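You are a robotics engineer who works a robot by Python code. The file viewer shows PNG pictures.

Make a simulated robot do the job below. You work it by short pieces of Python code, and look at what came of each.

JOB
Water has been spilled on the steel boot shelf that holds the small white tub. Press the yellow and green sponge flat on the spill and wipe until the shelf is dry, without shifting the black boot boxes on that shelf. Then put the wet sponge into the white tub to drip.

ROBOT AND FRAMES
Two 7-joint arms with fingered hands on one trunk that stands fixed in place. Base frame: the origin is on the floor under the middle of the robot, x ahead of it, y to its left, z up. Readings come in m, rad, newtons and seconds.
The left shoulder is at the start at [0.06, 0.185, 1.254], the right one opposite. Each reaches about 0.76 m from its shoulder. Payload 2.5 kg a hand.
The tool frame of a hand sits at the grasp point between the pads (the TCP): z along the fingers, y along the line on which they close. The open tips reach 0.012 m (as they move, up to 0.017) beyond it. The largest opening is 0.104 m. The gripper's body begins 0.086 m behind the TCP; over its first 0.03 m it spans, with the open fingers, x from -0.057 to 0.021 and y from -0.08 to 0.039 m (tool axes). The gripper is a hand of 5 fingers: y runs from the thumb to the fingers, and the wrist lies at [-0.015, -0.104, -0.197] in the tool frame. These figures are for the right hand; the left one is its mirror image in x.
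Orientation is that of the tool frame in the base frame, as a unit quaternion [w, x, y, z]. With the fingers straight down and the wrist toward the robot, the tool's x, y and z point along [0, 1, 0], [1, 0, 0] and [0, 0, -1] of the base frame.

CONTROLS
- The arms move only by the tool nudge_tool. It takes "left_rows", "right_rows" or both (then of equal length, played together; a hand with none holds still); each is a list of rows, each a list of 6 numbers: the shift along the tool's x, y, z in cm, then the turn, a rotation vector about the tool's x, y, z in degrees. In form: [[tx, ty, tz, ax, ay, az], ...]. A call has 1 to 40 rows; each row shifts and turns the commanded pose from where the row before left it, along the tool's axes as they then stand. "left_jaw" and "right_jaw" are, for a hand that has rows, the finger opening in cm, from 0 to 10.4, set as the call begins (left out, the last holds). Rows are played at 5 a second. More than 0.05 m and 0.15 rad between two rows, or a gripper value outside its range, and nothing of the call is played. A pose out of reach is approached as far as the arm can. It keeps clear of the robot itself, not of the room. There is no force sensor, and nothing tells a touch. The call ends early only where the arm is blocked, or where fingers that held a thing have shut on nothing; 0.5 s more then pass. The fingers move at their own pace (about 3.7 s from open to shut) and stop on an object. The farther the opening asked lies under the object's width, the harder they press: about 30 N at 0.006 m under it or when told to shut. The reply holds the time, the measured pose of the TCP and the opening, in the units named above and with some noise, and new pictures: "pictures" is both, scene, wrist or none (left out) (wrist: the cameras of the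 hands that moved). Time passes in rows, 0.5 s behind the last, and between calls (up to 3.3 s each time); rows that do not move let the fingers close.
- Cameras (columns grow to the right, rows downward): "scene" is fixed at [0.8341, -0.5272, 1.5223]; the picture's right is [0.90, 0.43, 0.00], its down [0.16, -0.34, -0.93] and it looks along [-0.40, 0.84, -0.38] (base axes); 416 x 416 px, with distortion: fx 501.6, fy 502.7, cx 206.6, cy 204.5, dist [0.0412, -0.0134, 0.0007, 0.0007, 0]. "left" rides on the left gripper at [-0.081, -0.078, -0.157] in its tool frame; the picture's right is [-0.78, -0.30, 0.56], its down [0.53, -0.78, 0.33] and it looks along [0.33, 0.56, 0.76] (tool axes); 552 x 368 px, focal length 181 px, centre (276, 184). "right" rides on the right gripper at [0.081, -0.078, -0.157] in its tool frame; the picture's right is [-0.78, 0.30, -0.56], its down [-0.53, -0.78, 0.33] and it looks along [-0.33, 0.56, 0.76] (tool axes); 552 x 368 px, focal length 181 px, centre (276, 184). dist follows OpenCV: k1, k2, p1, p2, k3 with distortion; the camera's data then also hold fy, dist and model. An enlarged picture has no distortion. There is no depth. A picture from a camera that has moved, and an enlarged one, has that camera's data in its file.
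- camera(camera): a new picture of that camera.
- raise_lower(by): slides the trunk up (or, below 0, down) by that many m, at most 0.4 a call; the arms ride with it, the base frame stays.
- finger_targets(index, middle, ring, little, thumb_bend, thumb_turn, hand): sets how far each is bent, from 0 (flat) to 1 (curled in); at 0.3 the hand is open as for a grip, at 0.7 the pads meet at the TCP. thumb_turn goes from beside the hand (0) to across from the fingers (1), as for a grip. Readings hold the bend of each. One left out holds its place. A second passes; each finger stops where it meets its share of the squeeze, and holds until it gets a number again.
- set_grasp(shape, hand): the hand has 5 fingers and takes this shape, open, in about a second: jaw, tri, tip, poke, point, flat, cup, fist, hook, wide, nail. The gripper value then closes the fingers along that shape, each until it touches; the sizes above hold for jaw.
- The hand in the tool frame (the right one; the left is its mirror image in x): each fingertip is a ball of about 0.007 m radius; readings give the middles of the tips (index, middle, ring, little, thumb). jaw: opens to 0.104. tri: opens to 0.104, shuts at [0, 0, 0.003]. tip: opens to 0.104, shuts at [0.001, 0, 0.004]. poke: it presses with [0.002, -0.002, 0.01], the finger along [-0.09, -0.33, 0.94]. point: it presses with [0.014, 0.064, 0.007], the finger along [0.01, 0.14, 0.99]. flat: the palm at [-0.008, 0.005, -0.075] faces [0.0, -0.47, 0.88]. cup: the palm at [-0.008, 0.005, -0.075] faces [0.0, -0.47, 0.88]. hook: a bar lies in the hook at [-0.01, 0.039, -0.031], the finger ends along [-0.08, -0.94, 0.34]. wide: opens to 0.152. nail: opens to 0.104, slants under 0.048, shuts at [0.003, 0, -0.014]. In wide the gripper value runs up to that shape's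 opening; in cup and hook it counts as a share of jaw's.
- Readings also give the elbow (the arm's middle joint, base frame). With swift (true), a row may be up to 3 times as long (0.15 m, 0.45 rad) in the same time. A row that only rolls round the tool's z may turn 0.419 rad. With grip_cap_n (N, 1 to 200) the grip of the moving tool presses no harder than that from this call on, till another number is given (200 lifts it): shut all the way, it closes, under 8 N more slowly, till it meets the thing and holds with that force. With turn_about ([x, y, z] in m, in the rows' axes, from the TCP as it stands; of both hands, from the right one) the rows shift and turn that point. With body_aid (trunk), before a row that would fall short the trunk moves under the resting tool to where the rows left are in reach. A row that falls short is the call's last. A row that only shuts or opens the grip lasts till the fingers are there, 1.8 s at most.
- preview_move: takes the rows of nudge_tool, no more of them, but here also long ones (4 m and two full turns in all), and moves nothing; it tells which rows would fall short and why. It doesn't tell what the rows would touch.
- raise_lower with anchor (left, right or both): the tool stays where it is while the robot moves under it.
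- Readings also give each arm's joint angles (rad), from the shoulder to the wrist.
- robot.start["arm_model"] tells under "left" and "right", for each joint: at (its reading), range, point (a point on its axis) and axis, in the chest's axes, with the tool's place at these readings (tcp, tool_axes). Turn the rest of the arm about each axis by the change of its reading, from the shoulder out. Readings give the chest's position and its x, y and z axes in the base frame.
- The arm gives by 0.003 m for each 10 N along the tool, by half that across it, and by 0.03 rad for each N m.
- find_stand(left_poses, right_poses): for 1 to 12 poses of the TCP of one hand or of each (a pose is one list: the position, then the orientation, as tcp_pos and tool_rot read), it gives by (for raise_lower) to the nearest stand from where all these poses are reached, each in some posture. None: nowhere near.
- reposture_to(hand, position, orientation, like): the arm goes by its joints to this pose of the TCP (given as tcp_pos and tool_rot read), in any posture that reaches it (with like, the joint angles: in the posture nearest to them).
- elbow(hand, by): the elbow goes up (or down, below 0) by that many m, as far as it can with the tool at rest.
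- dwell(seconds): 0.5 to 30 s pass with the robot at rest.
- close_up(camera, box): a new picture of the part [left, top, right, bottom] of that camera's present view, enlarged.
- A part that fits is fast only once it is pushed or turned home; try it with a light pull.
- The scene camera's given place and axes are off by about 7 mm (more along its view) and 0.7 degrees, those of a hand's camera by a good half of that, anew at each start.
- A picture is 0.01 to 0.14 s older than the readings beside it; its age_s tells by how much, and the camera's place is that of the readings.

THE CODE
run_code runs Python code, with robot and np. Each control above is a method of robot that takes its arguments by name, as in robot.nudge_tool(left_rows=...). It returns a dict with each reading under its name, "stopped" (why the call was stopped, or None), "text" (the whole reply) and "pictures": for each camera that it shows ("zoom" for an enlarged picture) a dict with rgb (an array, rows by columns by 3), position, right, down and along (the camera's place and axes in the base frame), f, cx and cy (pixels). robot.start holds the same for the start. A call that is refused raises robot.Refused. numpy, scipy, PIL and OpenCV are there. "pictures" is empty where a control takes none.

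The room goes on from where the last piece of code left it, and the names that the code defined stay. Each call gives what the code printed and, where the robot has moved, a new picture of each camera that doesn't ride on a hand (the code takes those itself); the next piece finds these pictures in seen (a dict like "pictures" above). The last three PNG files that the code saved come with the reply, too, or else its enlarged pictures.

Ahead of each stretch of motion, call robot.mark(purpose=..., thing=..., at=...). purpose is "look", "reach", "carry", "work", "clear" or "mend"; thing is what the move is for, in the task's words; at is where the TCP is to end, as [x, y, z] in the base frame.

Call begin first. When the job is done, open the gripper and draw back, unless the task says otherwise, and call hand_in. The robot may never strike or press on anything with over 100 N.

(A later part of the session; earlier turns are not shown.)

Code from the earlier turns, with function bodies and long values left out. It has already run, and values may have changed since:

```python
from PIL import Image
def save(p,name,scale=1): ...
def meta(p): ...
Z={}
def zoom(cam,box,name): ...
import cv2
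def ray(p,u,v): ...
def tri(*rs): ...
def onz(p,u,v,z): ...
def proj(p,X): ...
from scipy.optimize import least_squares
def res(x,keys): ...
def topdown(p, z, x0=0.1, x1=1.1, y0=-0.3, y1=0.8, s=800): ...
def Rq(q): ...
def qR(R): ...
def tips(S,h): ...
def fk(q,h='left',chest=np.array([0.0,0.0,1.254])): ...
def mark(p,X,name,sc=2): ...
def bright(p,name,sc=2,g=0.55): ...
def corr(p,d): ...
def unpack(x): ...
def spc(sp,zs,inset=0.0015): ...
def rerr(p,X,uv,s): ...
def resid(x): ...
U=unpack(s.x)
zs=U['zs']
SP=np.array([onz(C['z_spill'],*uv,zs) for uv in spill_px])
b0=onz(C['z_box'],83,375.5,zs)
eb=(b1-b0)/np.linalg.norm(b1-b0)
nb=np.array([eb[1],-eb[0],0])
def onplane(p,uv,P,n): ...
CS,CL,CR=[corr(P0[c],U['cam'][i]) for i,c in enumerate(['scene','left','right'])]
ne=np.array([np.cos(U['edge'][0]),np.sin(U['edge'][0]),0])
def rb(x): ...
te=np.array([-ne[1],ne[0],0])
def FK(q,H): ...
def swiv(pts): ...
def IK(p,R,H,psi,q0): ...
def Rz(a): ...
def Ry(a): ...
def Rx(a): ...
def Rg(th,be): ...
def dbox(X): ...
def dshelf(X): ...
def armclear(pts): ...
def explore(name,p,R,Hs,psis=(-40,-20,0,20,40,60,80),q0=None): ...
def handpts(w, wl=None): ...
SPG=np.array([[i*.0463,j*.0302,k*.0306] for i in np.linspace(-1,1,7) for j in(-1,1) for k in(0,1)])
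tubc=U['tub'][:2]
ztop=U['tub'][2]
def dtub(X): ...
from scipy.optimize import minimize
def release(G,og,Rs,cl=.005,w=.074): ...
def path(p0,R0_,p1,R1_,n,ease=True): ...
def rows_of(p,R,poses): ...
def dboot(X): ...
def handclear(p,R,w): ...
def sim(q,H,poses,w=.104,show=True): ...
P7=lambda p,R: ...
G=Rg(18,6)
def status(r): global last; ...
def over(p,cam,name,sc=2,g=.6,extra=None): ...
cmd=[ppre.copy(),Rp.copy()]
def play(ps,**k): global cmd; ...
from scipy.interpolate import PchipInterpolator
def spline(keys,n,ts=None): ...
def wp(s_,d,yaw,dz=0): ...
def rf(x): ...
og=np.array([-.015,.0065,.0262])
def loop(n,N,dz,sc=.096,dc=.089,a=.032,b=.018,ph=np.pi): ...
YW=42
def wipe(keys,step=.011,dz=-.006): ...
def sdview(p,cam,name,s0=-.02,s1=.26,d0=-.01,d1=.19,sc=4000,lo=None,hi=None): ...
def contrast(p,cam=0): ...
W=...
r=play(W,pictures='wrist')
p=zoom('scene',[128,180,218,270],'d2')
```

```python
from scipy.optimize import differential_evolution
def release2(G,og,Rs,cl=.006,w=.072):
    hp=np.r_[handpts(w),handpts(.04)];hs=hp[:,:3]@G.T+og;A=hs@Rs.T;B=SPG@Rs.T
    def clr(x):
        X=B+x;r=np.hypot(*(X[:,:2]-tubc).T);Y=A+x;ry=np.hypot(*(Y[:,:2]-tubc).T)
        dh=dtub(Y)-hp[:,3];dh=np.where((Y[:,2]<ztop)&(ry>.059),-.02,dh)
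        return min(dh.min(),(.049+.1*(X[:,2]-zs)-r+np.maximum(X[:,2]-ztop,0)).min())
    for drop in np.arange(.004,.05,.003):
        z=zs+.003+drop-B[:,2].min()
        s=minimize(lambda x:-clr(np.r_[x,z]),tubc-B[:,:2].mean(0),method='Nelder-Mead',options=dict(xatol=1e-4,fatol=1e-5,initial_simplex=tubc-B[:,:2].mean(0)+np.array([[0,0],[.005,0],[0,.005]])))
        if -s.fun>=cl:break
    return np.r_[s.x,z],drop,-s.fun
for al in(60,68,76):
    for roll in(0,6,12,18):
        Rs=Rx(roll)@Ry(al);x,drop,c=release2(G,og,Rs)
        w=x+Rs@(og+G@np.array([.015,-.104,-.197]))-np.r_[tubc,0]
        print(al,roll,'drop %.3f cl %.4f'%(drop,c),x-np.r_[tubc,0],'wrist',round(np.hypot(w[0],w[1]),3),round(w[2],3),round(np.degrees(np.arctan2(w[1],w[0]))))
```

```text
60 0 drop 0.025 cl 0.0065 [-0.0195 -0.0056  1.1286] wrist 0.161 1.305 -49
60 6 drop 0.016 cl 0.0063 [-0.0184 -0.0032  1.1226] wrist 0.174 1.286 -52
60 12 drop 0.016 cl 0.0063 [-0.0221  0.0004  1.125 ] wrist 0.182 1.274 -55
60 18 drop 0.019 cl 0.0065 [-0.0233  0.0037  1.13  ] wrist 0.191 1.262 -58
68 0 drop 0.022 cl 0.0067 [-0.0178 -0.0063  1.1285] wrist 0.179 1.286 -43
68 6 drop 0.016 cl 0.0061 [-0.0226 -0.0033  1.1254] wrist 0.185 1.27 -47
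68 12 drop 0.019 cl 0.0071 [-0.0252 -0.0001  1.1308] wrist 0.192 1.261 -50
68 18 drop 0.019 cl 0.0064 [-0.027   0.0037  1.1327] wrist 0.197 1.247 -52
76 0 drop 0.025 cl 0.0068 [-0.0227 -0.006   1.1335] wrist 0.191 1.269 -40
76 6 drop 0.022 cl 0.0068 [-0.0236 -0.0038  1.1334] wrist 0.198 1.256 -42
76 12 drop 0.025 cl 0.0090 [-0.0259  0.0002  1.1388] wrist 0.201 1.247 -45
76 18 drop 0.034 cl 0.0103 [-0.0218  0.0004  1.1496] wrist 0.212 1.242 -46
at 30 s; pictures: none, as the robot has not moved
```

```python
Rs=Rz(-143)@Rx(9)@Ry(65);xs,drop,c=release2(G,og,Rs);Rt=Rs@G;pt=xs+Rs@og;print(pt,drop,c)
ph=pt+[0,0,.105]
qh,e=IK(ph,Rt,1.528,np.radians(25),np.array([1.,-.2,-.6,.5,0,-.5,-.3]));print(qh,e,FK(qh,1.528)[2][5])
def spclear(p,R):
    X=(SPG-og)@G@R.T+p;return [f(X).min() for f in(dbox,dboot,dshelf,dtub)]
k1=(cmd[0]+[.003,-.006,.035],Rz(40)@G)
k2=(np.array([.51,.31,1.175]),Rz(5)@Rx(8)@Ry(8)@G)
k3=(np.array([.59,.16,1.235]),Rz(-70)@Rx(22)@Ry(35)@G)
psC=spline([tuple(cmd),k1,k2,k3,(ph,Rt)],34)
print(np.linalg.norm(np.array(rows_of(*cmd,psC))[:,3:],axis=1).max())
q=sim(last['left_joint angles'],1.528,psC,w=.04)
print(np.min([spclear(*a) for a in psC[3:]],0))
print(robot.preview_move(left_rows=rows_of(*cmd,psC))['text'])
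```

```text
[ 0.7107 -0.0132  1.1511] 0.016 0.006218042138647677
[ 0.9795 -0.139  -0.5991  0.6491  0.0939 -0.441  -0.567 ] 3.590488785242187e-15 [0.526  0.0272 1.3755]
7.081613197514205
[0.451 0.376 1.101] [ 0.55  0.09  0.05  0.95 -0.73 -1.72  2.25] psi 3 [0.111 0.139] [0.057 0.14  0.022 0.266]
[0.453 0.372 1.117] [ 0.53  0.08  0.04  1.04 -0.74 -1.76  2.19] psi 3 [0.112 0.141] [0.062 0.14  0.038 0.27 ]
[0.457 0.367 1.128] [ 0.53  0.08  0.02  1.09 -0.74 -1.79  2.14] psi 4 [0.113 0.141] [0.067 0.139 0.05  0.271]
[0.463 0.36  1.138] [ 0.53  0.08 -0.01  1.12 -0.75 -1.8   2.09] psi 5 [0.114 0.142] [0.075 0.138 0.06  0.27 ]
[0.471 0.352 1.147] [ 0.53  0.08 -0.04  1.15 -0.75 -1.8   2.02] psi 6 [0.115 0.142] [0.085 0.137 0.069 0.267]
[0.48  0.343 1.154] [ 0.54  0.08 -0.08  1.17 -0.75 -1.8   1.95] psi 7 [0.117 0.142] [0.097 0.138 0.077 0.264]
[0.49  0.333 1.161] [ 0.54  0.07 -0.12  1.19 -0.75 -1.79  1.87] psi 8 [0.117 0.141] [0.109 0.13  0.083 0.256]
[0.5   0.322 1.168] [ 0.55  0.08 -0.17  1.2  -0.74 -1.77  1.79] psi 10 [0.118 0.141] [0.122 0.123 0.089 0.241]
[0.509 0.311 1.174] [ 0.55  0.08 -0.22  1.23 -0.74 -1.75  1.7 ] psi 11 [0.118 0.141] [0.135 0.117 0.095 0.227]
[0.517 0.3   1.181] [ 0.54  0.09 -0.26  1.26 -0.73 -1.73  1.61] psi 13 [0.117 0.141] [0.149 0.114 0.101 0.216]
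[0.524 0.288 1.188] [ 0.54  0.09 -0.31  1.3  -0.72 -1.71  1.52] psi 15 [0.116 0.142] [0.164 0.112 0.107 0.206]
[0.531 0.275 1.195] [ 0.54  0.1  -0.35  1.33 -0.71 -1.68  1.43] psi 16 [0.115 0.142] [0.18  0.111 0.113 0.199]
[0.538 0.262 1.201] [ 0.53  0.11 -0.4   1.36 -0.7  -1.66  1.35] psi 18 [0.114 0.139] [0.195 0.106 0.119 0.194]
[0.545 0.248 1.207] [ 0.54  0.12 -0.44  1.39 -0.69 -1.63  1.28] psi 20 [0.112 0.136] [0.211 0.101 0.124 0.19 ]
[0.552 0.234 1.213] [ 0.54  0.12 -0.49  1.41 -0.67 -1.59  1.21] psi 21 [0.111 0.134] [0.227 0.099 0.13  0.188]
[0.559 0.219 1.219] [ 0.54  0.13 -0.53  1.43 -0.66 -1.56  1.14] psi 23 [0.11  0.133] [0.245 0.098 0.133 0.188]
[0.566 0.205 1.224] [ 0.55  0.14 -0.57  1.44 -0.65 -1.52  1.07] psi 25 [0.109 0.132] [0.263 0.1   0.132 0.189]
[0.573 0.19  1.228] [ 0.56  0.14 -0.61  1.45 -0.63 -1.47  1.01] psi 26 [0.107 0.133] [0.282 0.104 0.133 0.189]
[0.581 0.175 1.232] [ 0.58  0.15 -0.65  1.44 -0.61 -1.42  0.95] psi 28 [0.106 0.134] [0.302 0.109 0.133 0.175]
[0.59  0.161 1.235] [ 0.59  0.16 -0.69  1.44 -0.59 -1.37  0.89] psi 30 [0.106 0.135] [0.322 0.115 0.135 0.159]
[0.598 0.146 1.238] [ 0.61  0.16 -0.72  1.42 -0.57 -1.31  0.83] psi 31 [0.105 0.133] [0.335 0.122 0.135 0.144]
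[0.608 0.132 1.24 ] [ 0.64  0.16 -0.75  1.4  -0.54 -1.25  0.77] psi 33 [0.105 0.131] [0.339 0.13  0.136 0.131]
[0.617 0.117 1.243] [ 0.67  0.16 -0.78  1.38 -0.51 -1.19  0.71] psi 35 [0.106 0.128] [0.344 0.137 0.135 0.119]
[0.626 0.103 1.245] [ 0.7   0.16 -0.81  1.35 -0.47 -1.12  0.65] psi 37 [0.107 0.125] [0.349 0.14  0.135 0.109]
[0.636 0.089 1.248] [ 0.73  0.16 -0.84  1.31 -0.43 -1.06  0.59] psi 38 [0.109 0.122] [0.354 0.142 0.133 0.101]
[0.645 0.076 1.249] [ 0.76  0.16 -0.87  1.27 -0.38 -0.99  0.53] psi 40 [0.112 0.118] [0.359 0.144 0.131 0.096]
[0.654 0.063 1.251] [ 0.8   0.15 -0.9   1.22 -0.33 -0.92  0.46] psi 42 [0.116 0.114] [0.365 0.148 0.129 0.094]
[0.664 0.05  1.253] [ 0.84  0.14 -0.93  1.16 -0.28 -0.85  0.39] psi 44 [0.121 0.11 ] [0.371 0.147 0.127 0.089]
[0.672 0.038 1.254] [ 0.89  0.12 -0.96  1.1  -0.22 -0.78  0.32] psi 46 [0.127 0.105] [0.377 0.147 0.125 0.086]
[0.681 0.026 1.255] [ 0.93  0.1  -0.99  1.03 -0.15 -0.7   0.25] psi 48 [0.132 0.1  ] [0.383 0.148 0.122 0.084]
[0.689 0.015 1.255] [ 0.98  0.08 -1.02  0.95 -0.08 -0.63  0.17] psi 50 [0.137 0.095] [0.39  0.15  0.12  0.085]
[0.697 0.005 1.256] [ 1.02  0.05 -1.06  0.86  0.01 -0.56  0.09] psi 53 [0.144 0.089] [0.396 0.152 0.118 0.086]
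[ 0.704 -0.005  1.256] [ 1.07  0.02 -1.1   0.76  0.11 -0.49 -0.  ] psi 56 [0.151 0.083] [0.403 0.154 0.116 0.089]
[ 0.711 -0.013  1.256] [ 1.12 -0.02 -1.15  0.65  0.24 -0.41 -0.11] psi 59 [0.16  0.075] [0.409 0.157 0.115 0.092]
[0.0987 0.0509 0.0495 0.0299]
every row is in reach
left fingertips at the last pose, as now bent (base frame): [[0.724, -0.037, 1.254], [0.732, -0.028, 1.267], [0.736, -0.018, 1.281], [0.735, -0.014, 1.3], [0.695, 0.015, 1.247]]
at 30 s; pictures: scene
```

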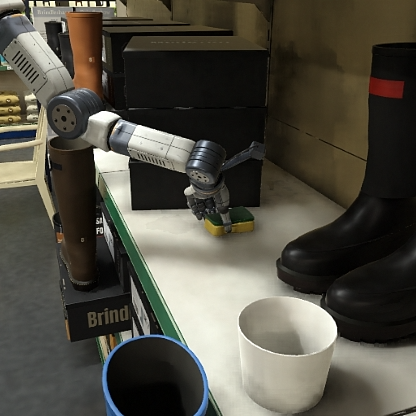

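```python
robot.mark(purpose='carry',thing='wet sponge to the white tub',at=[float(v) for v in pt])
r=play(psC[:8],pictures='wrist')
p=zoom('scene',[128,170,248,290],'d3');sdview(p,0,'b.png');print(contrast(p))
r=robot.dwell(seconds=5);print(r['time'])
p=zoom('scene',[128,170,248,290],'d4');print(contrast(p));sdview(Z['d3'],0,'b.png');sdview(p,0,'c.png');save(p,'a.png',2)
```

```text
t 31.8 stopped None tcp [0.5001 0.3214 1.1668] w 0.0401 H 1.5282 q [ 0.546  0.089 -0.19   1.204 -0.721 -1.772  1.799] psi 11 elbow [0.2172, 0.2054, 1.3085] clr [0.115 0.14 ] [0.122 0.122 0.088 0.241] bend [0.55, 0.56, 0.59, 0.61, 0.52, 1.0]
 err mm [-0.1 -0.7 -1. ] deg [-0.1  -0.28 -0.2 ]
d3 (416, 416, 3) {'position': [0.8341, -0.5272, 1.5223], 'right': [0.9034, 0.4288, 0.0], 'down': [0.1627, -0.3429, -0.9252], 'along': [-0.3967, 0.8358, -0.3796], 'f': 1740.9, 'cx': 272.4, 'cy': 119.7, 'age_s': 0.036}
(array([0.975, 0.96 , 0.968, 0.967, 0.976]), 0.969)
36.8
d4 (416, 416, 3) {'position': [0.8341, -0.5272, 1.5223], 'right': [0.9034, 0.4288, 0.0], 'down': [0.1627, -0.3429, -0.9252], 'along': [-0.3967, 0.8358, -0.3796], 'f': 1740.9, 'cx': 272.4, 'cy': 119.7, 'age_s': 0.097}
(array([0.99 , 0.977, 0.981, 0.98 , 0.991]), 0.984)
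at 37 s; pictures: scene, b.png, c.png, a.png
```

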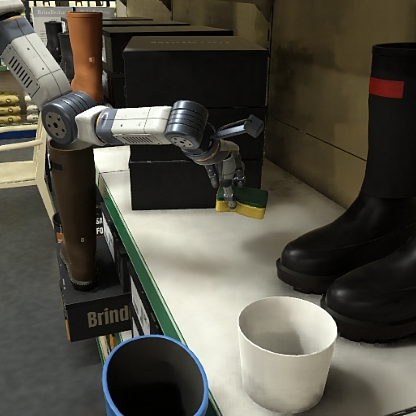

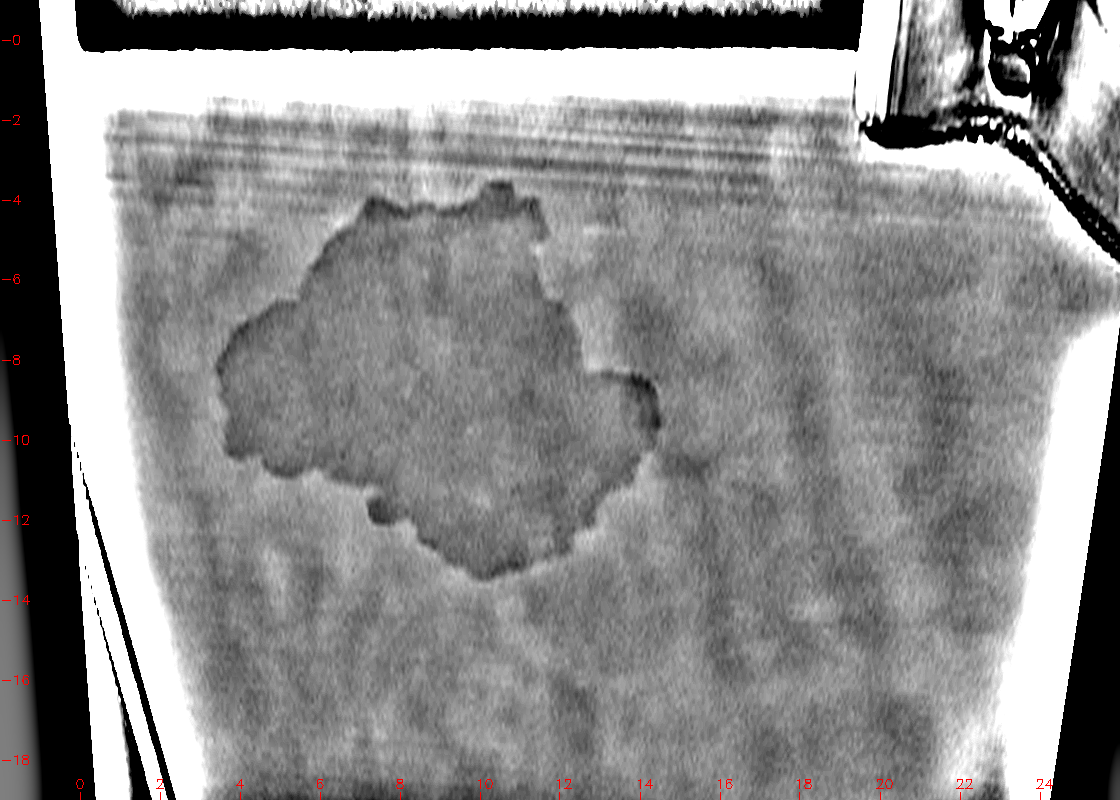

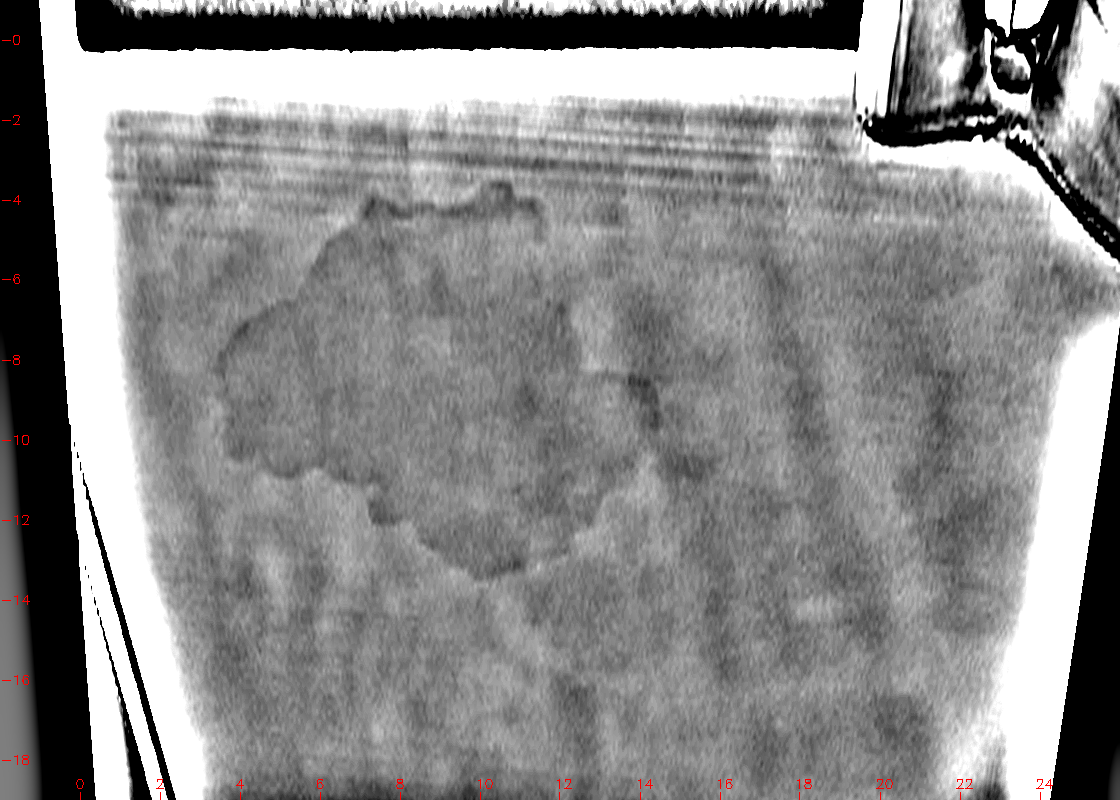

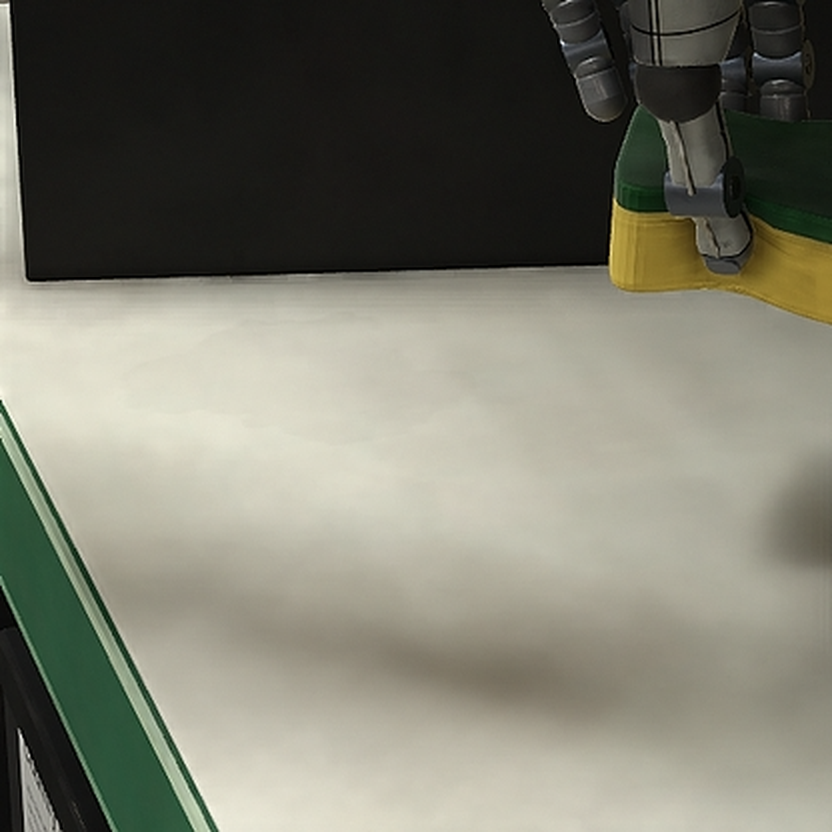

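```python
zoom('scene',[205,165,275,235],'k_sc2');zoom('left',[230,165,360,280],'k_l2')
X=(np.array([[i*.045,j*.029,k*.030] for i in(-1,1) for j in(-1,1) for k in(0,1)])-og)@G@cmd[1].T+cmd[0]
over(Z['k_sc2'],0,'a.png',extra=X);over(Z['k_l2'],1,'b.png',extra=X)
zoom('scene',[100,150,366,416],'all');save(Z['all'],'all.png',2)
```

```text
k_sc2 (416, 416, 3) {'position': [0.8341, -0.5272, 1.5223], 'right': [0.9034, 0.4288, 0.0], 'down': [0.1627, -0.3429, -0.9252], 'along': [-0.3967, 0.8358, -0.3796], 'f': 2984.0, 'cx': 9.5, 'cy': 234.6, 'age_s': 0.097}
k_l2 (368, 552, 3) {'position': [0.5693, 0.2222, 1.3175], 'right': [0.9001, -0.0251, -0.4348], 'down': [-0.3068, -0.745, -0.5923], 'along': [-0.3091, 0.6666, -0.6783], 'f': 579.8, 'cx': 215.2, 'cy': 60.8, 'age_s': 0.032}
all (416, 416, 3) {'position': [0.8341, -0.5272, 1.5223], 'right': [0.9034, 0.4288, 0.0], 'down': [0.1627, -0.3429, -0.9252], 'along': [-0.3967, 0.8358, -0.3796], 'f': 787.2, 'cx': 166.9, 'cy': 86.3, 'age_s': 0.097}
at 37 s; pictures: a.png, b.png, all.png
```

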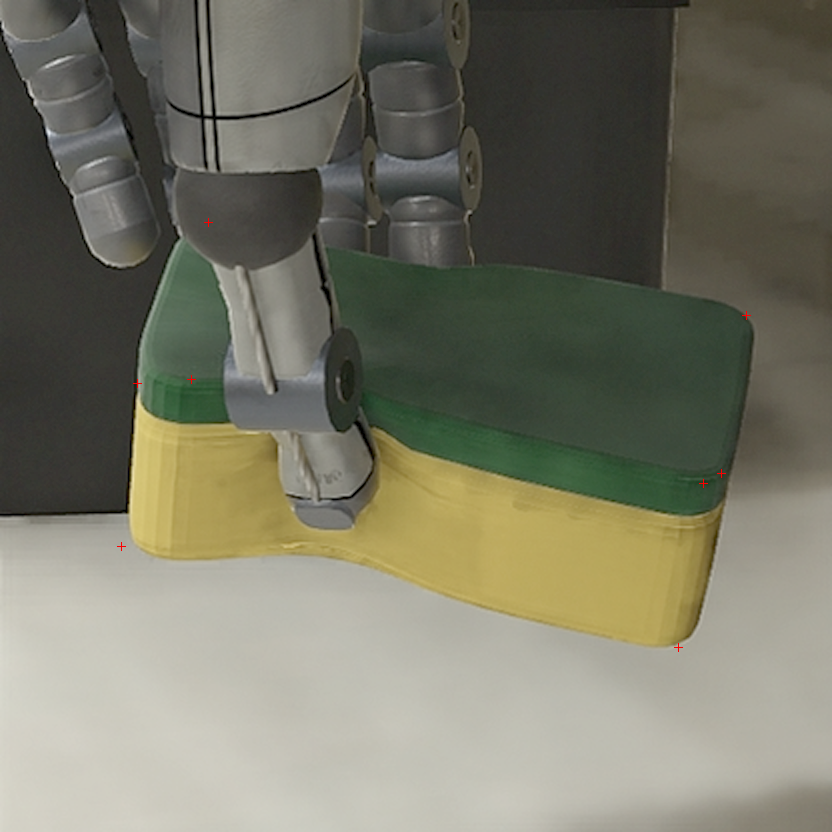

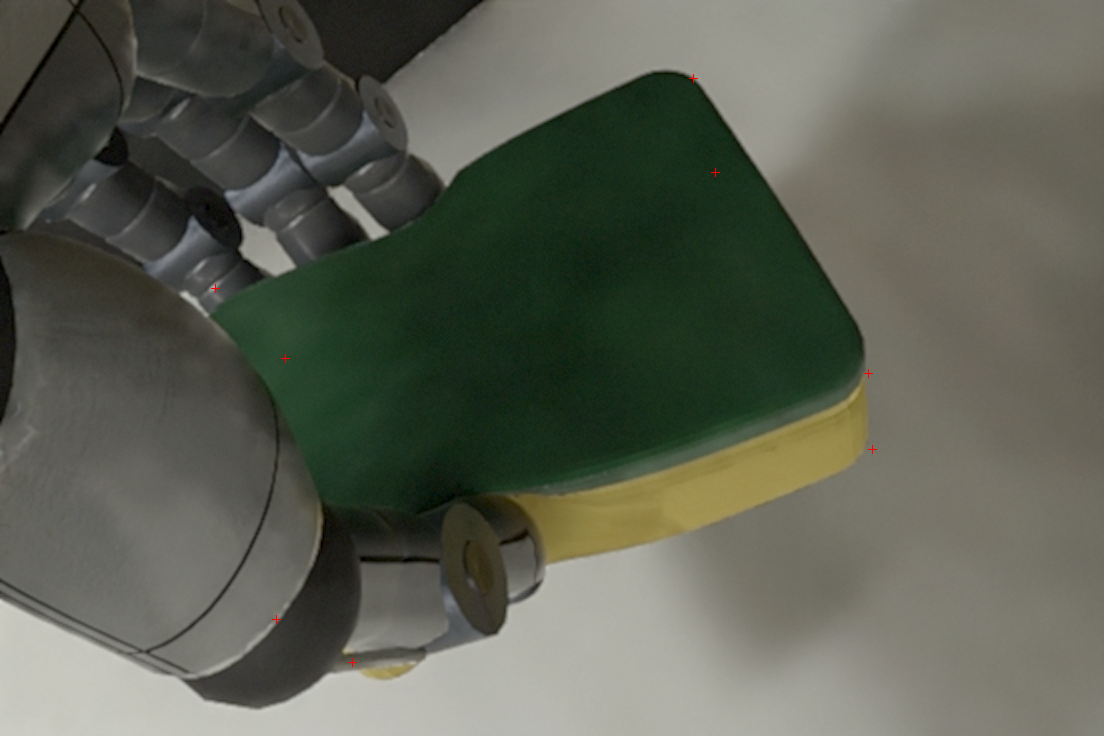

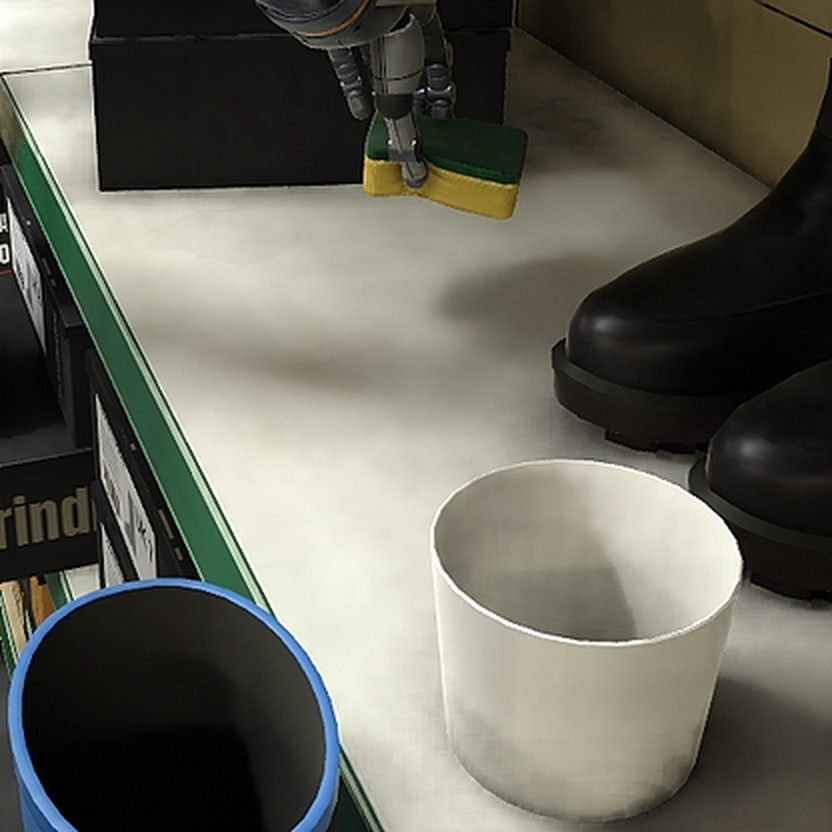

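```python
r=play(psC[8:],pictures='wrist')
a=np.linspace(0,2*np.pi,24,endpoint=False);RIM=np.c_[tubc[0]+.0597*np.cos(a),tubc[1]+.0597*np.sin(a),np.full(24,ztop)]
def spX(): return (np.array([[i*.045,j*.029,k*.030] for i in(-1,1) for j in(-1,1) for k in(0,1)])-og)@G@cmd[1].T+cmd[0]
zoom('scene',[190,180,370,360],'t_sc');zoom('left',[220,130,480,330],'t_l')
over(Z['t_sc'],0,'a.png',extra=np.r_[RIM,spX(),tips(r,'left')],g=.8);over(Z['t_l'],1,'b.png',extra=np.r_[RIM,spX()],g=.8);save(r['pictures']['left'],'c.png',2)
```

```text
t 42.4 stopped None tcp [ 0.7118 -0.0139  1.2573] w 0.0401 H 1.5283 q [ 1.117 -0.028 -1.138  0.635  0.236 -0.394 -0.12 ] psi 58 elbow [0.3072, 0.1592, 1.4198] clr [0.161 0.075] [0.409 0.158 0.114 0.094] bend [0.55, 0.56, 0.59, 0.61, 0.52, 1.0]
 err mm [ 1.1 -0.7  1.2] deg [-0.36 -0.19 -0.13]
t_sc (416, 416, 3) {'position': [0.8341, -0.5272, 1.5223], 'right': [0.9034, 0.4288, 0.0], 'down': [0.1627, -0.3429, -0.9252], 'along': [-0.3967, 0.8358, -0.3796], 'f': 1164.5, 'cx': 38.4, 'cy': 56.9, 'age_s': 0.09}
t_l (368, 552, 3) {'position': [0.5218, -0.0286, 1.2851], 'right': [-0.1395, 0.0272, -0.9899], 'down': [0.1033, 0.9946, 0.0128], 'along': [0.9848, -0.1004, -0.1416], 'f': 333.4, 'cx': 139.8, 'cy': 99.4, 'age_s': 0.025}
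at 42 s; pictures: scene, a.png, b.png, c.png
```

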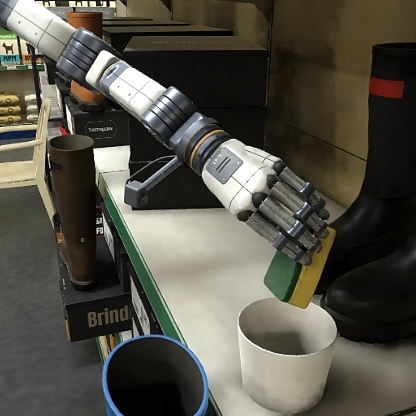

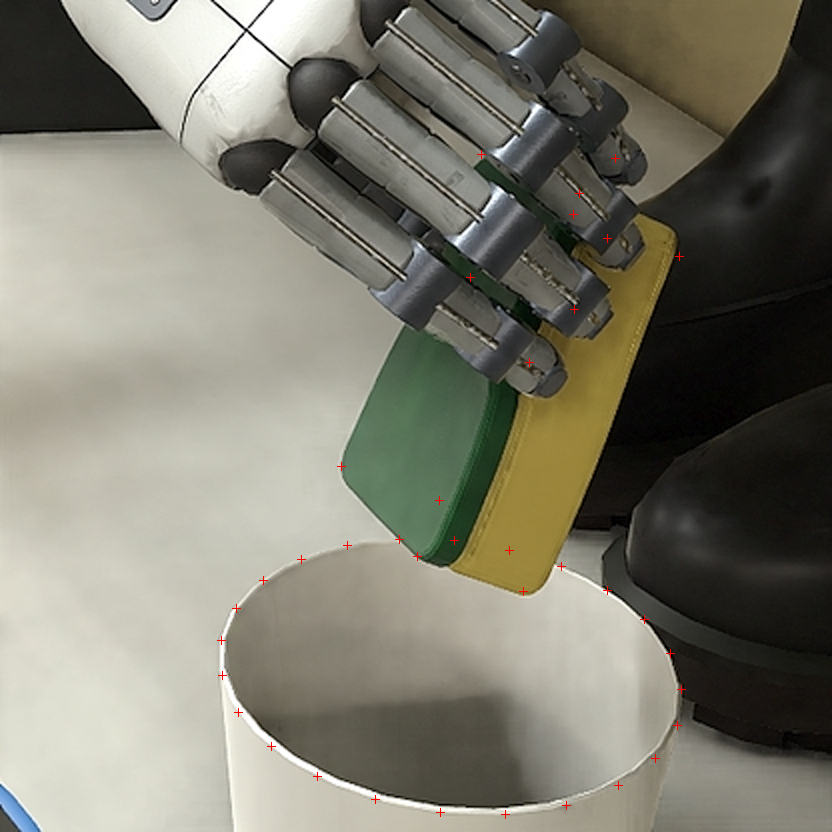

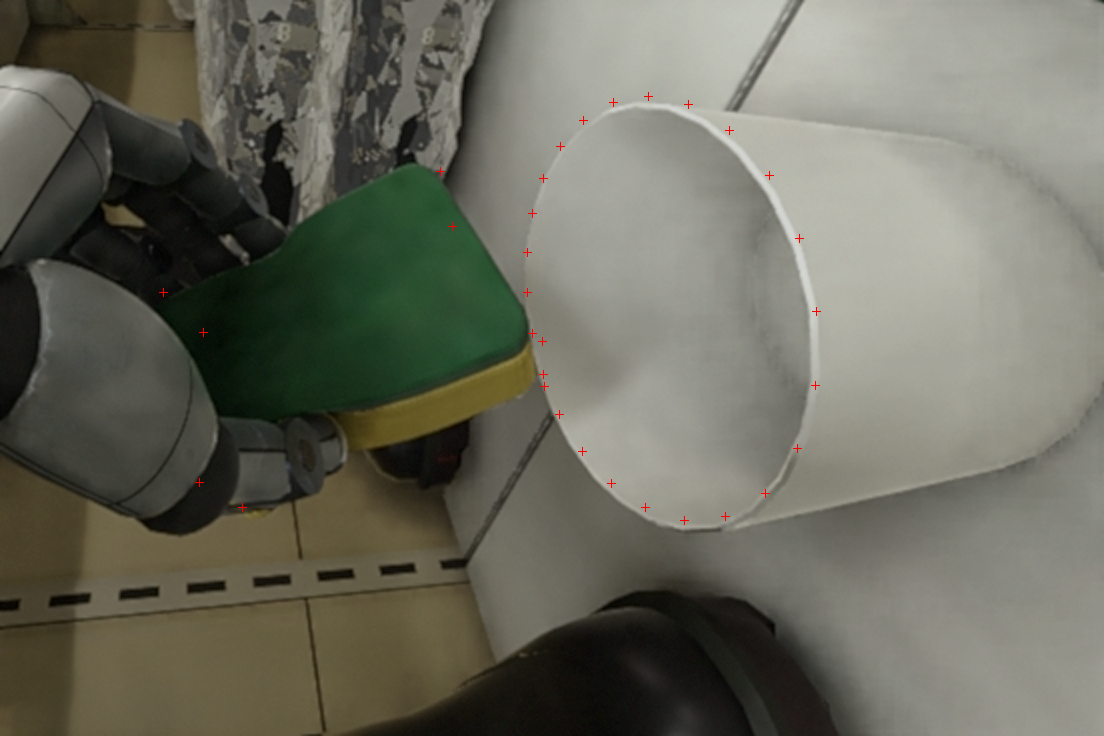

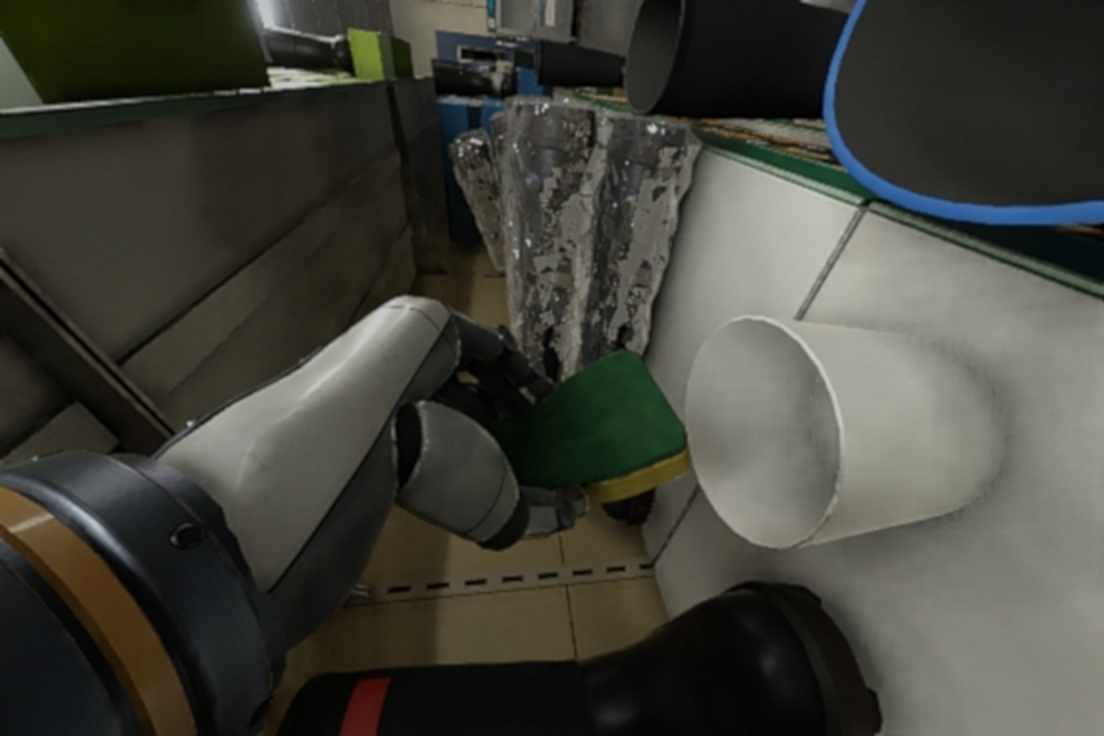

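```python
CN=corr(r['pictures']['left'],U['cam'][1])
bl=[(CS,uv) for uv in[(206,750),(230,697),(305,670),(380,700),(416,775),(213,815)]]+[(CL,uv) for uv in[(972,185),(1000,110),(1090,46),(1020,255),(1090,272)]]+[(CR,uv) for uv in[(502,430),(550,386),(597,420),(545,473)]]+[(CN,uv) for uv in[(823,105),(850,12),(860,185),(960,221),(1090,220)]]
def rbl(x):
    o=[]
    for p,uv in bl:
        d=(onz(p,uv[0]/2,uv[1]/2,x[2])-np.r_[x[:3]]);o.append((np.hypot(d@te/x[3],d@ne/x[4])-1)*.06)
    return o
s4=least_squares(rbl,[.6,-.15,1.05,.07,.06]);print(s4.x,np.abs(s4.fun).max())
h=handpts(.072);X=h[:,:3]@Rt.T+pt
RB=s4.x[:3]+np.outer(np.cos(a),te)*s4.x[3]+np.outer(np.sin(a),ne)*s4.x[4]
print('gap to blue boot',(np.linalg.norm(X[:,None]-RB[None],axis=2).min(1)-h[:,3]).min())
c=corr(Z['t_l'],U['cam'][1])
uvs=[(527,260),(545,180),(590,118),(645,102),(710,120),(770,190),(810,290),(821,380),(800,460),(750,515),(690,531),(620,495),(560,415)]
P_=np.array([onz(c,u/2,v/2,ztop) for u,v in uvs]);s5=least_squares(lambda x:np.hypot(*(P_[:,:2]-x[:2]).T)-x[2],[.7,0,.06]);print(s5.x,tubc)
print('fk',FK(np.array(r['left_joint angles']),r['chest position'][2])[0]-cmd[0])
for dz in np.linspace(.105,0,8):print(round(dz,3),round(handclear(pt+[0,0,dz],Rt,.072)[3],4),round(spclear(pt+[0,0,dz],Rt)[3],4))
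```

```text
[ 0.5935 -0.1418  1.125   0.0801  0.0575] 0.0017817859616671061
gap to blue boot 0.05840985385277497
[ 0.7052 -0.0143  0.0597] [ 0.7056 -0.016 ]
fk [ 0.001  -0.0006 -0.0002]
0.105 0.0858 0.0466
0.09 0.0711 0.036
0.075 0.0565 0.0264
0.06 0.0421 0.0203
0.045 0.0282 0.0169
0.03 0.0157 0.0154
0.015 0.0078 0.0129
0.0 0.0062 0.0067
at 42 s; pictures: none, as the robot has not moved
```

```python
H0=last['chest position'][2]
r=robot.raise_lower(by=-0.085);status(r)
cmd[0]=cmd[0]+[0,0,-.085]
print('fk',FK(np.array(r['left_joint angles']),r['chest position'][2])[0]-cmd[0])
pt2=pt+[-.001,.0018,0]
if r['stopped'] is None and np.linalg.norm(np.array(r['left_tcp_pos'])-cmd[0])<.005:
    r=play(path(cmd[0],Rt,pt2,Rt,3),pictures='wrist')
    print('fk',FK(np.array(r['left_joint angles']),r['chest position'][2])[0]-cmd[0])
zoom('scene',[200,245,370,415],'t_sc');zoom('left',[200,130,460,330],'t_l')
over(Z['t_sc'],0,'a.png',extra=RIM,g=.8);over(Z['t_l'],1,'b.png',extra=RIM,g=.8)
```

```text
t 44.0 stopped None tcp [ 0.7117 -0.012   1.1734] w 0.0401 H 1.444 q [ 1.131 -0.026 -1.171  0.63   0.253 -0.396 -0.106] psi 60 elbow [0.3065, 0.1594, 1.3351] clr [0.155 0.146] [0.409 0.105 0.096 0.024] bend [0.55, 0.56, 0.59, 0.61, 0.52, 1.0]
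fk [0.0016 0.0003 0.0013]
t 44.8 stopped None tcp [ 0.7106 -0.0113  1.1516] w 0.0401 H 1.4441 q [ 1.131 -0.054 -1.251  0.539  0.218 -0.321 -0.005] psi 64 elbow [0.3069, 0.1507, 1.34] clr [0.16  0.149] [0.407 0.096 0.074 0.014] bend [0.55, 0.56, 0.59, 0.61, 0.52, 1.0]
 err mm [0.9 0.1 0.5] deg [ 0.09 -0.06 -0.04]
fk [ 0.0019 -0.0004  0.0016]
t_sc (416, 416, 3) {'position': [0.8341, -0.5272, 1.5223], 'right': [0.9034, 0.4288, 0.0], 'down': [0.1627, -0.3429, -0.9252], 'along': [-0.3967, 0.8358, -0.3796], 'f': 1233.0, 'cx': 16.2, 'cy': -97.7, 'age_s': 0.07}
t_l (368, 552, 3) {'position': [0.5199, -0.0276, 1.1804], 'right': [-0.1422, 0.0338, -0.9892], 'down': [0.1019, 0.9946, 0.0194], 'along': [0.9846, -0.0981, -0.1449], 'f': 333.4, 'cx': 176.6, 'cy': 99.4, 'age_s': 0.038}
at 45 s; pictures: scene, t_l.png, a.png, b.png
```

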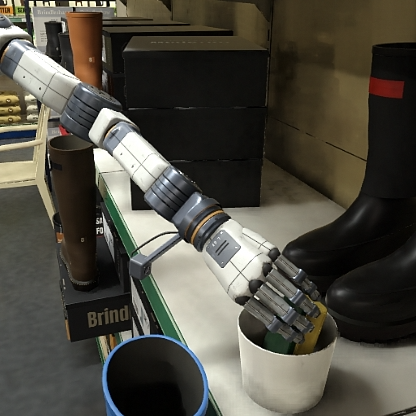

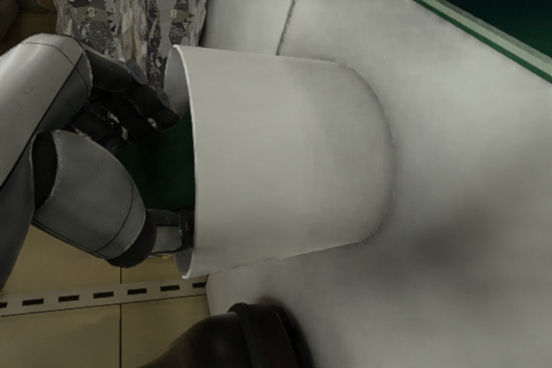

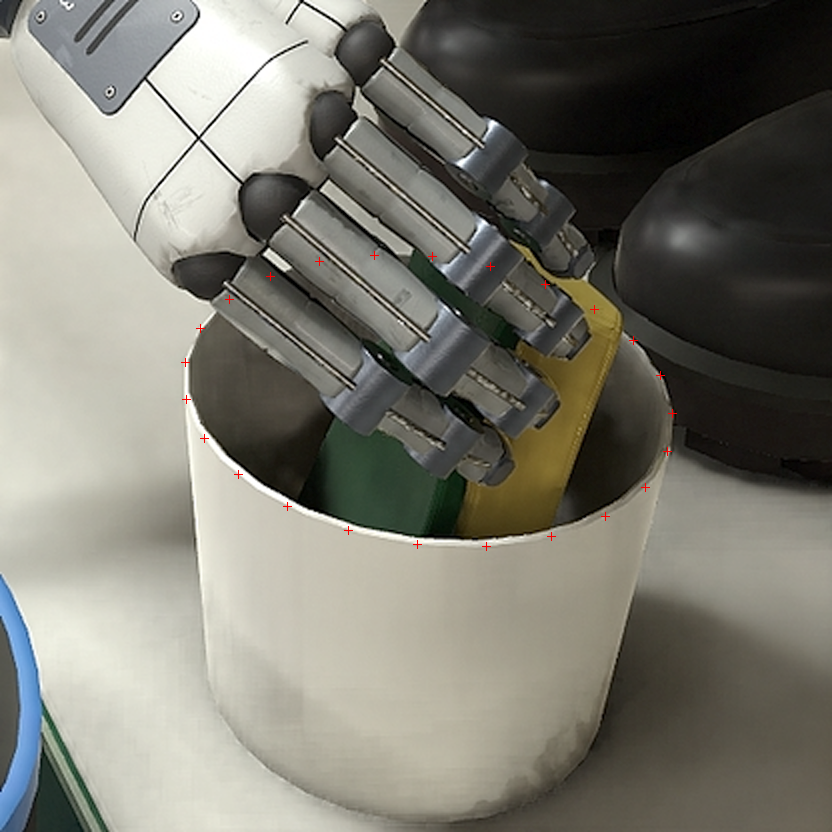

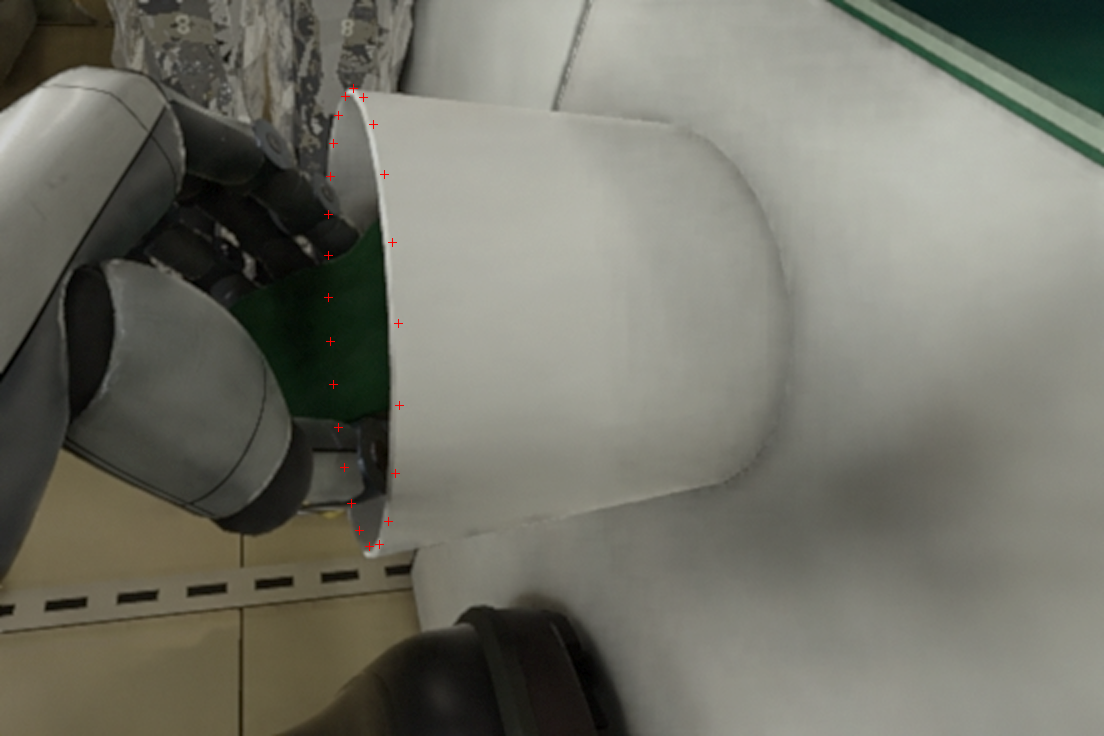

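```python
pend=np.array([.60,.05,1.28])
robot.mark(purpose='clear',thing='wet sponge in the white tub',at=[float(v) for v in pend])
r=play([tuple(cmd)],left_jaw=7.2,pictures='wrist');print(r['left_fingertips'])
zoom('scene',[200,245,370,415],'t_sc');zoom('left',[200,130,460,330],'t_l')
over(Z['t_sc'],0,'a.png',extra=RIM,g=.8);over(Z['t_l'],1,'b.png',extra=RIM,g=.8)
```

```text
t 45.9 stopped None tcp [ 0.7119 -0.012   1.1521] w 0.073 H 1.4441 q [ 1.129 -0.056 -1.25   0.534  0.218 -0.318 -0.005] psi 64 elbow [0.3066, 0.1511, 1.3359] clr [0.16  0.149] [0.408 0.088 0.072 0.005] bend [0.42, 0.42, 0.42, 0.43, 0.42, 0.99]
 err mm [ 2.2 -0.6  1. ] deg [ 0.14 -0.06 -0.14]
[[-0.0057, 0.0429, 0.004], [0.0113, 0.044, 0.0045], [0.0276, 0.044, 0.0003], [0.043, 0.0437, -0.0132], [0.0002, -0.0438, 0.0028]]
t_sc (416, 416, 3) {'position': [0.8341, -0.5272, 1.5223], 'right': [0.9034, 0.4288, 0.0], 'down': [0.1627, -0.3429, -0.9252], 'along': [-0.3967, 0.8358, -0.3796], 'f': 1233.0, 'cx': 16.2, 'cy': -97.7, 'age_s': 0.052}
t_l (368, 552, 3) {'position': [0.522, -0.0274, 1.18], 'right': [-0.1432, 0.0337, -0.9891], 'down': [0.1051, 0.9942, 0.0187], 'along': [0.9841, -0.1013, -0.146], 'f': 333.4, 'cx': 176.6, 'cy': 99.4, 'age_s': 0.054}
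at 46 s; pictures: scene, t_l.png, a.png, b.png
```

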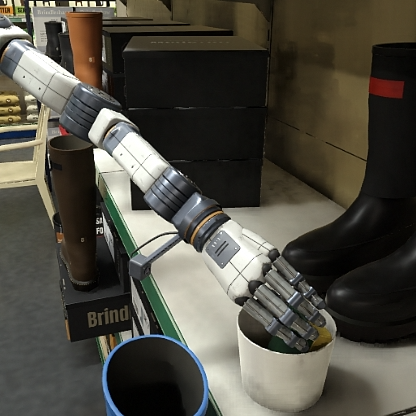

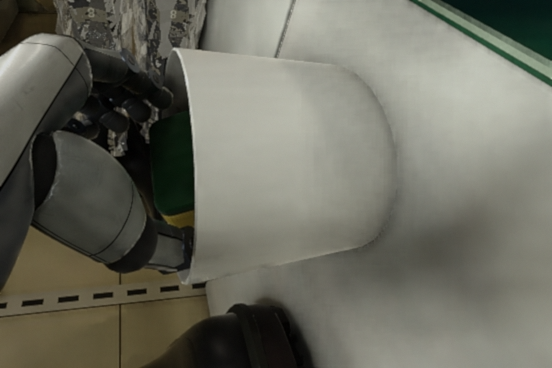

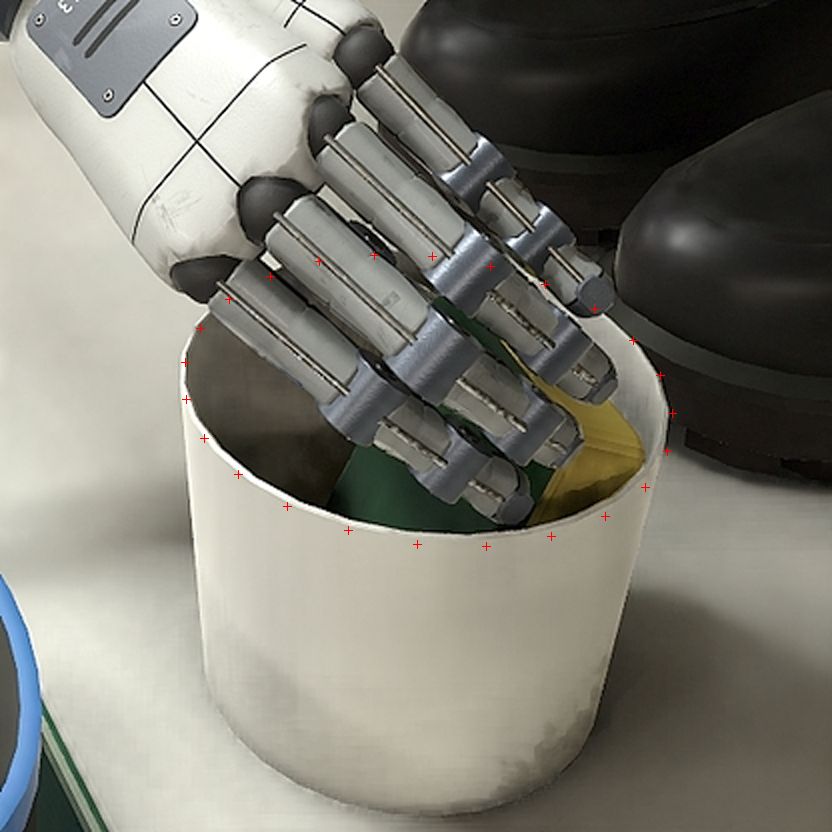

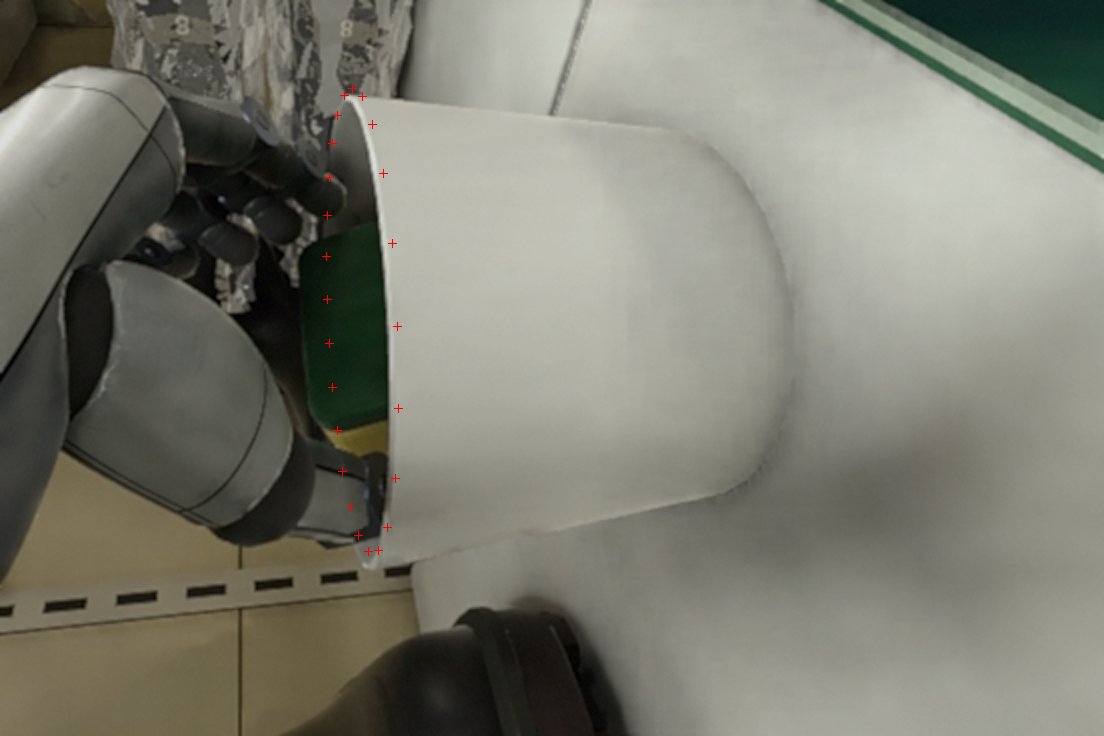

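```python
yh=Rt[:,1].copy();yh[2]=0;yh/=np.linalg.norm(yh);p0=cmd[0].copy()
up=[(p0+yh*.003+[0,0,.006],Rt),(p0+yh*.005+[0,0,.02],Rt),(p0+yh*.005+[-.003,0,.04],Rt),(p0+yh*.004+[-.012,.004,.06],Rt)]
pend=np.array([.585,.05,1.265])
back=path(up[-1][0],Rt,pend,Rt,7)
sim(last['left_joint angles'],1.444,up+back)
```

```text
[ 0.711 -0.014  1.157] [ 1.14 -0.05 -1.25  0.56  0.23 -0.34 -0.01] psi 64 [0.159 0.148] [ 0.41   0.087  0.075 -0.007]
[ 0.712 -0.016  1.171] [ 1.16 -0.03 -1.26  0.61  0.27 -0.38 -0.03] psi 65 [0.157 0.143] [ 0.412  0.094  0.089 -0.001]
[ 0.709 -0.016  1.191] [ 1.18  0.02 -1.25  0.73  0.29 -0.47 -0.04] psi 66 [0.149 0.136] [0.41  0.105 0.109 0.018]
[ 0.7   -0.011  1.211] [ 1.18  0.1  -1.25  0.91  0.31 -0.57 -0.03] psi 66 [0.135 0.13 ] [0.402 0.119 0.129 0.038]
[ 0.688 -0.005  1.216] [ 1.16  0.16 -1.24  1.03  0.29 -0.63 -0.01] psi 66 [0.123 0.129] [0.391 0.125 0.135 0.046]
[0.672 0.004 1.224] [ 1.14  0.24 -1.23  1.19  0.28 -0.71  0.01] psi 66 [0.107 0.127] [0.375 0.135 0.143 0.06 ]
[0.653 0.014 1.233] [ 1.13  0.32 -1.22  1.36  0.27 -0.79  0.03] psi 66 [0.09  0.126] [0.357 0.149 0.138 0.08 ]
[0.632 0.025 1.243] [ 1.11  0.4  -1.21  1.51  0.27 -0.86  0.05] psi 67 [0.069 0.124] [0.337 0.165 0.129 0.09 ]
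[0.613 0.035 1.252] [ 1.1   0.47 -1.2   1.64  0.28 -0.92  0.07] psi 67 [0.05  0.121] [0.319 0.172 0.121 0.098]
[0.596 0.044 1.26 ] [ 1.09  0.53 -1.19  1.74  0.29 -0.97  0.08] psi 68 [0.035 0.115] [0.303 0.178 0.115 0.108]
[0.585 0.05  1.265] [ 1.09  0.57 -1.18  1.81  0.29 -1.    0.08] psi 68 [0.025 0.11 ] [0.292 0.183 0.11  0.116]
at 46 s; pictures: none, as the robot has not moved
```

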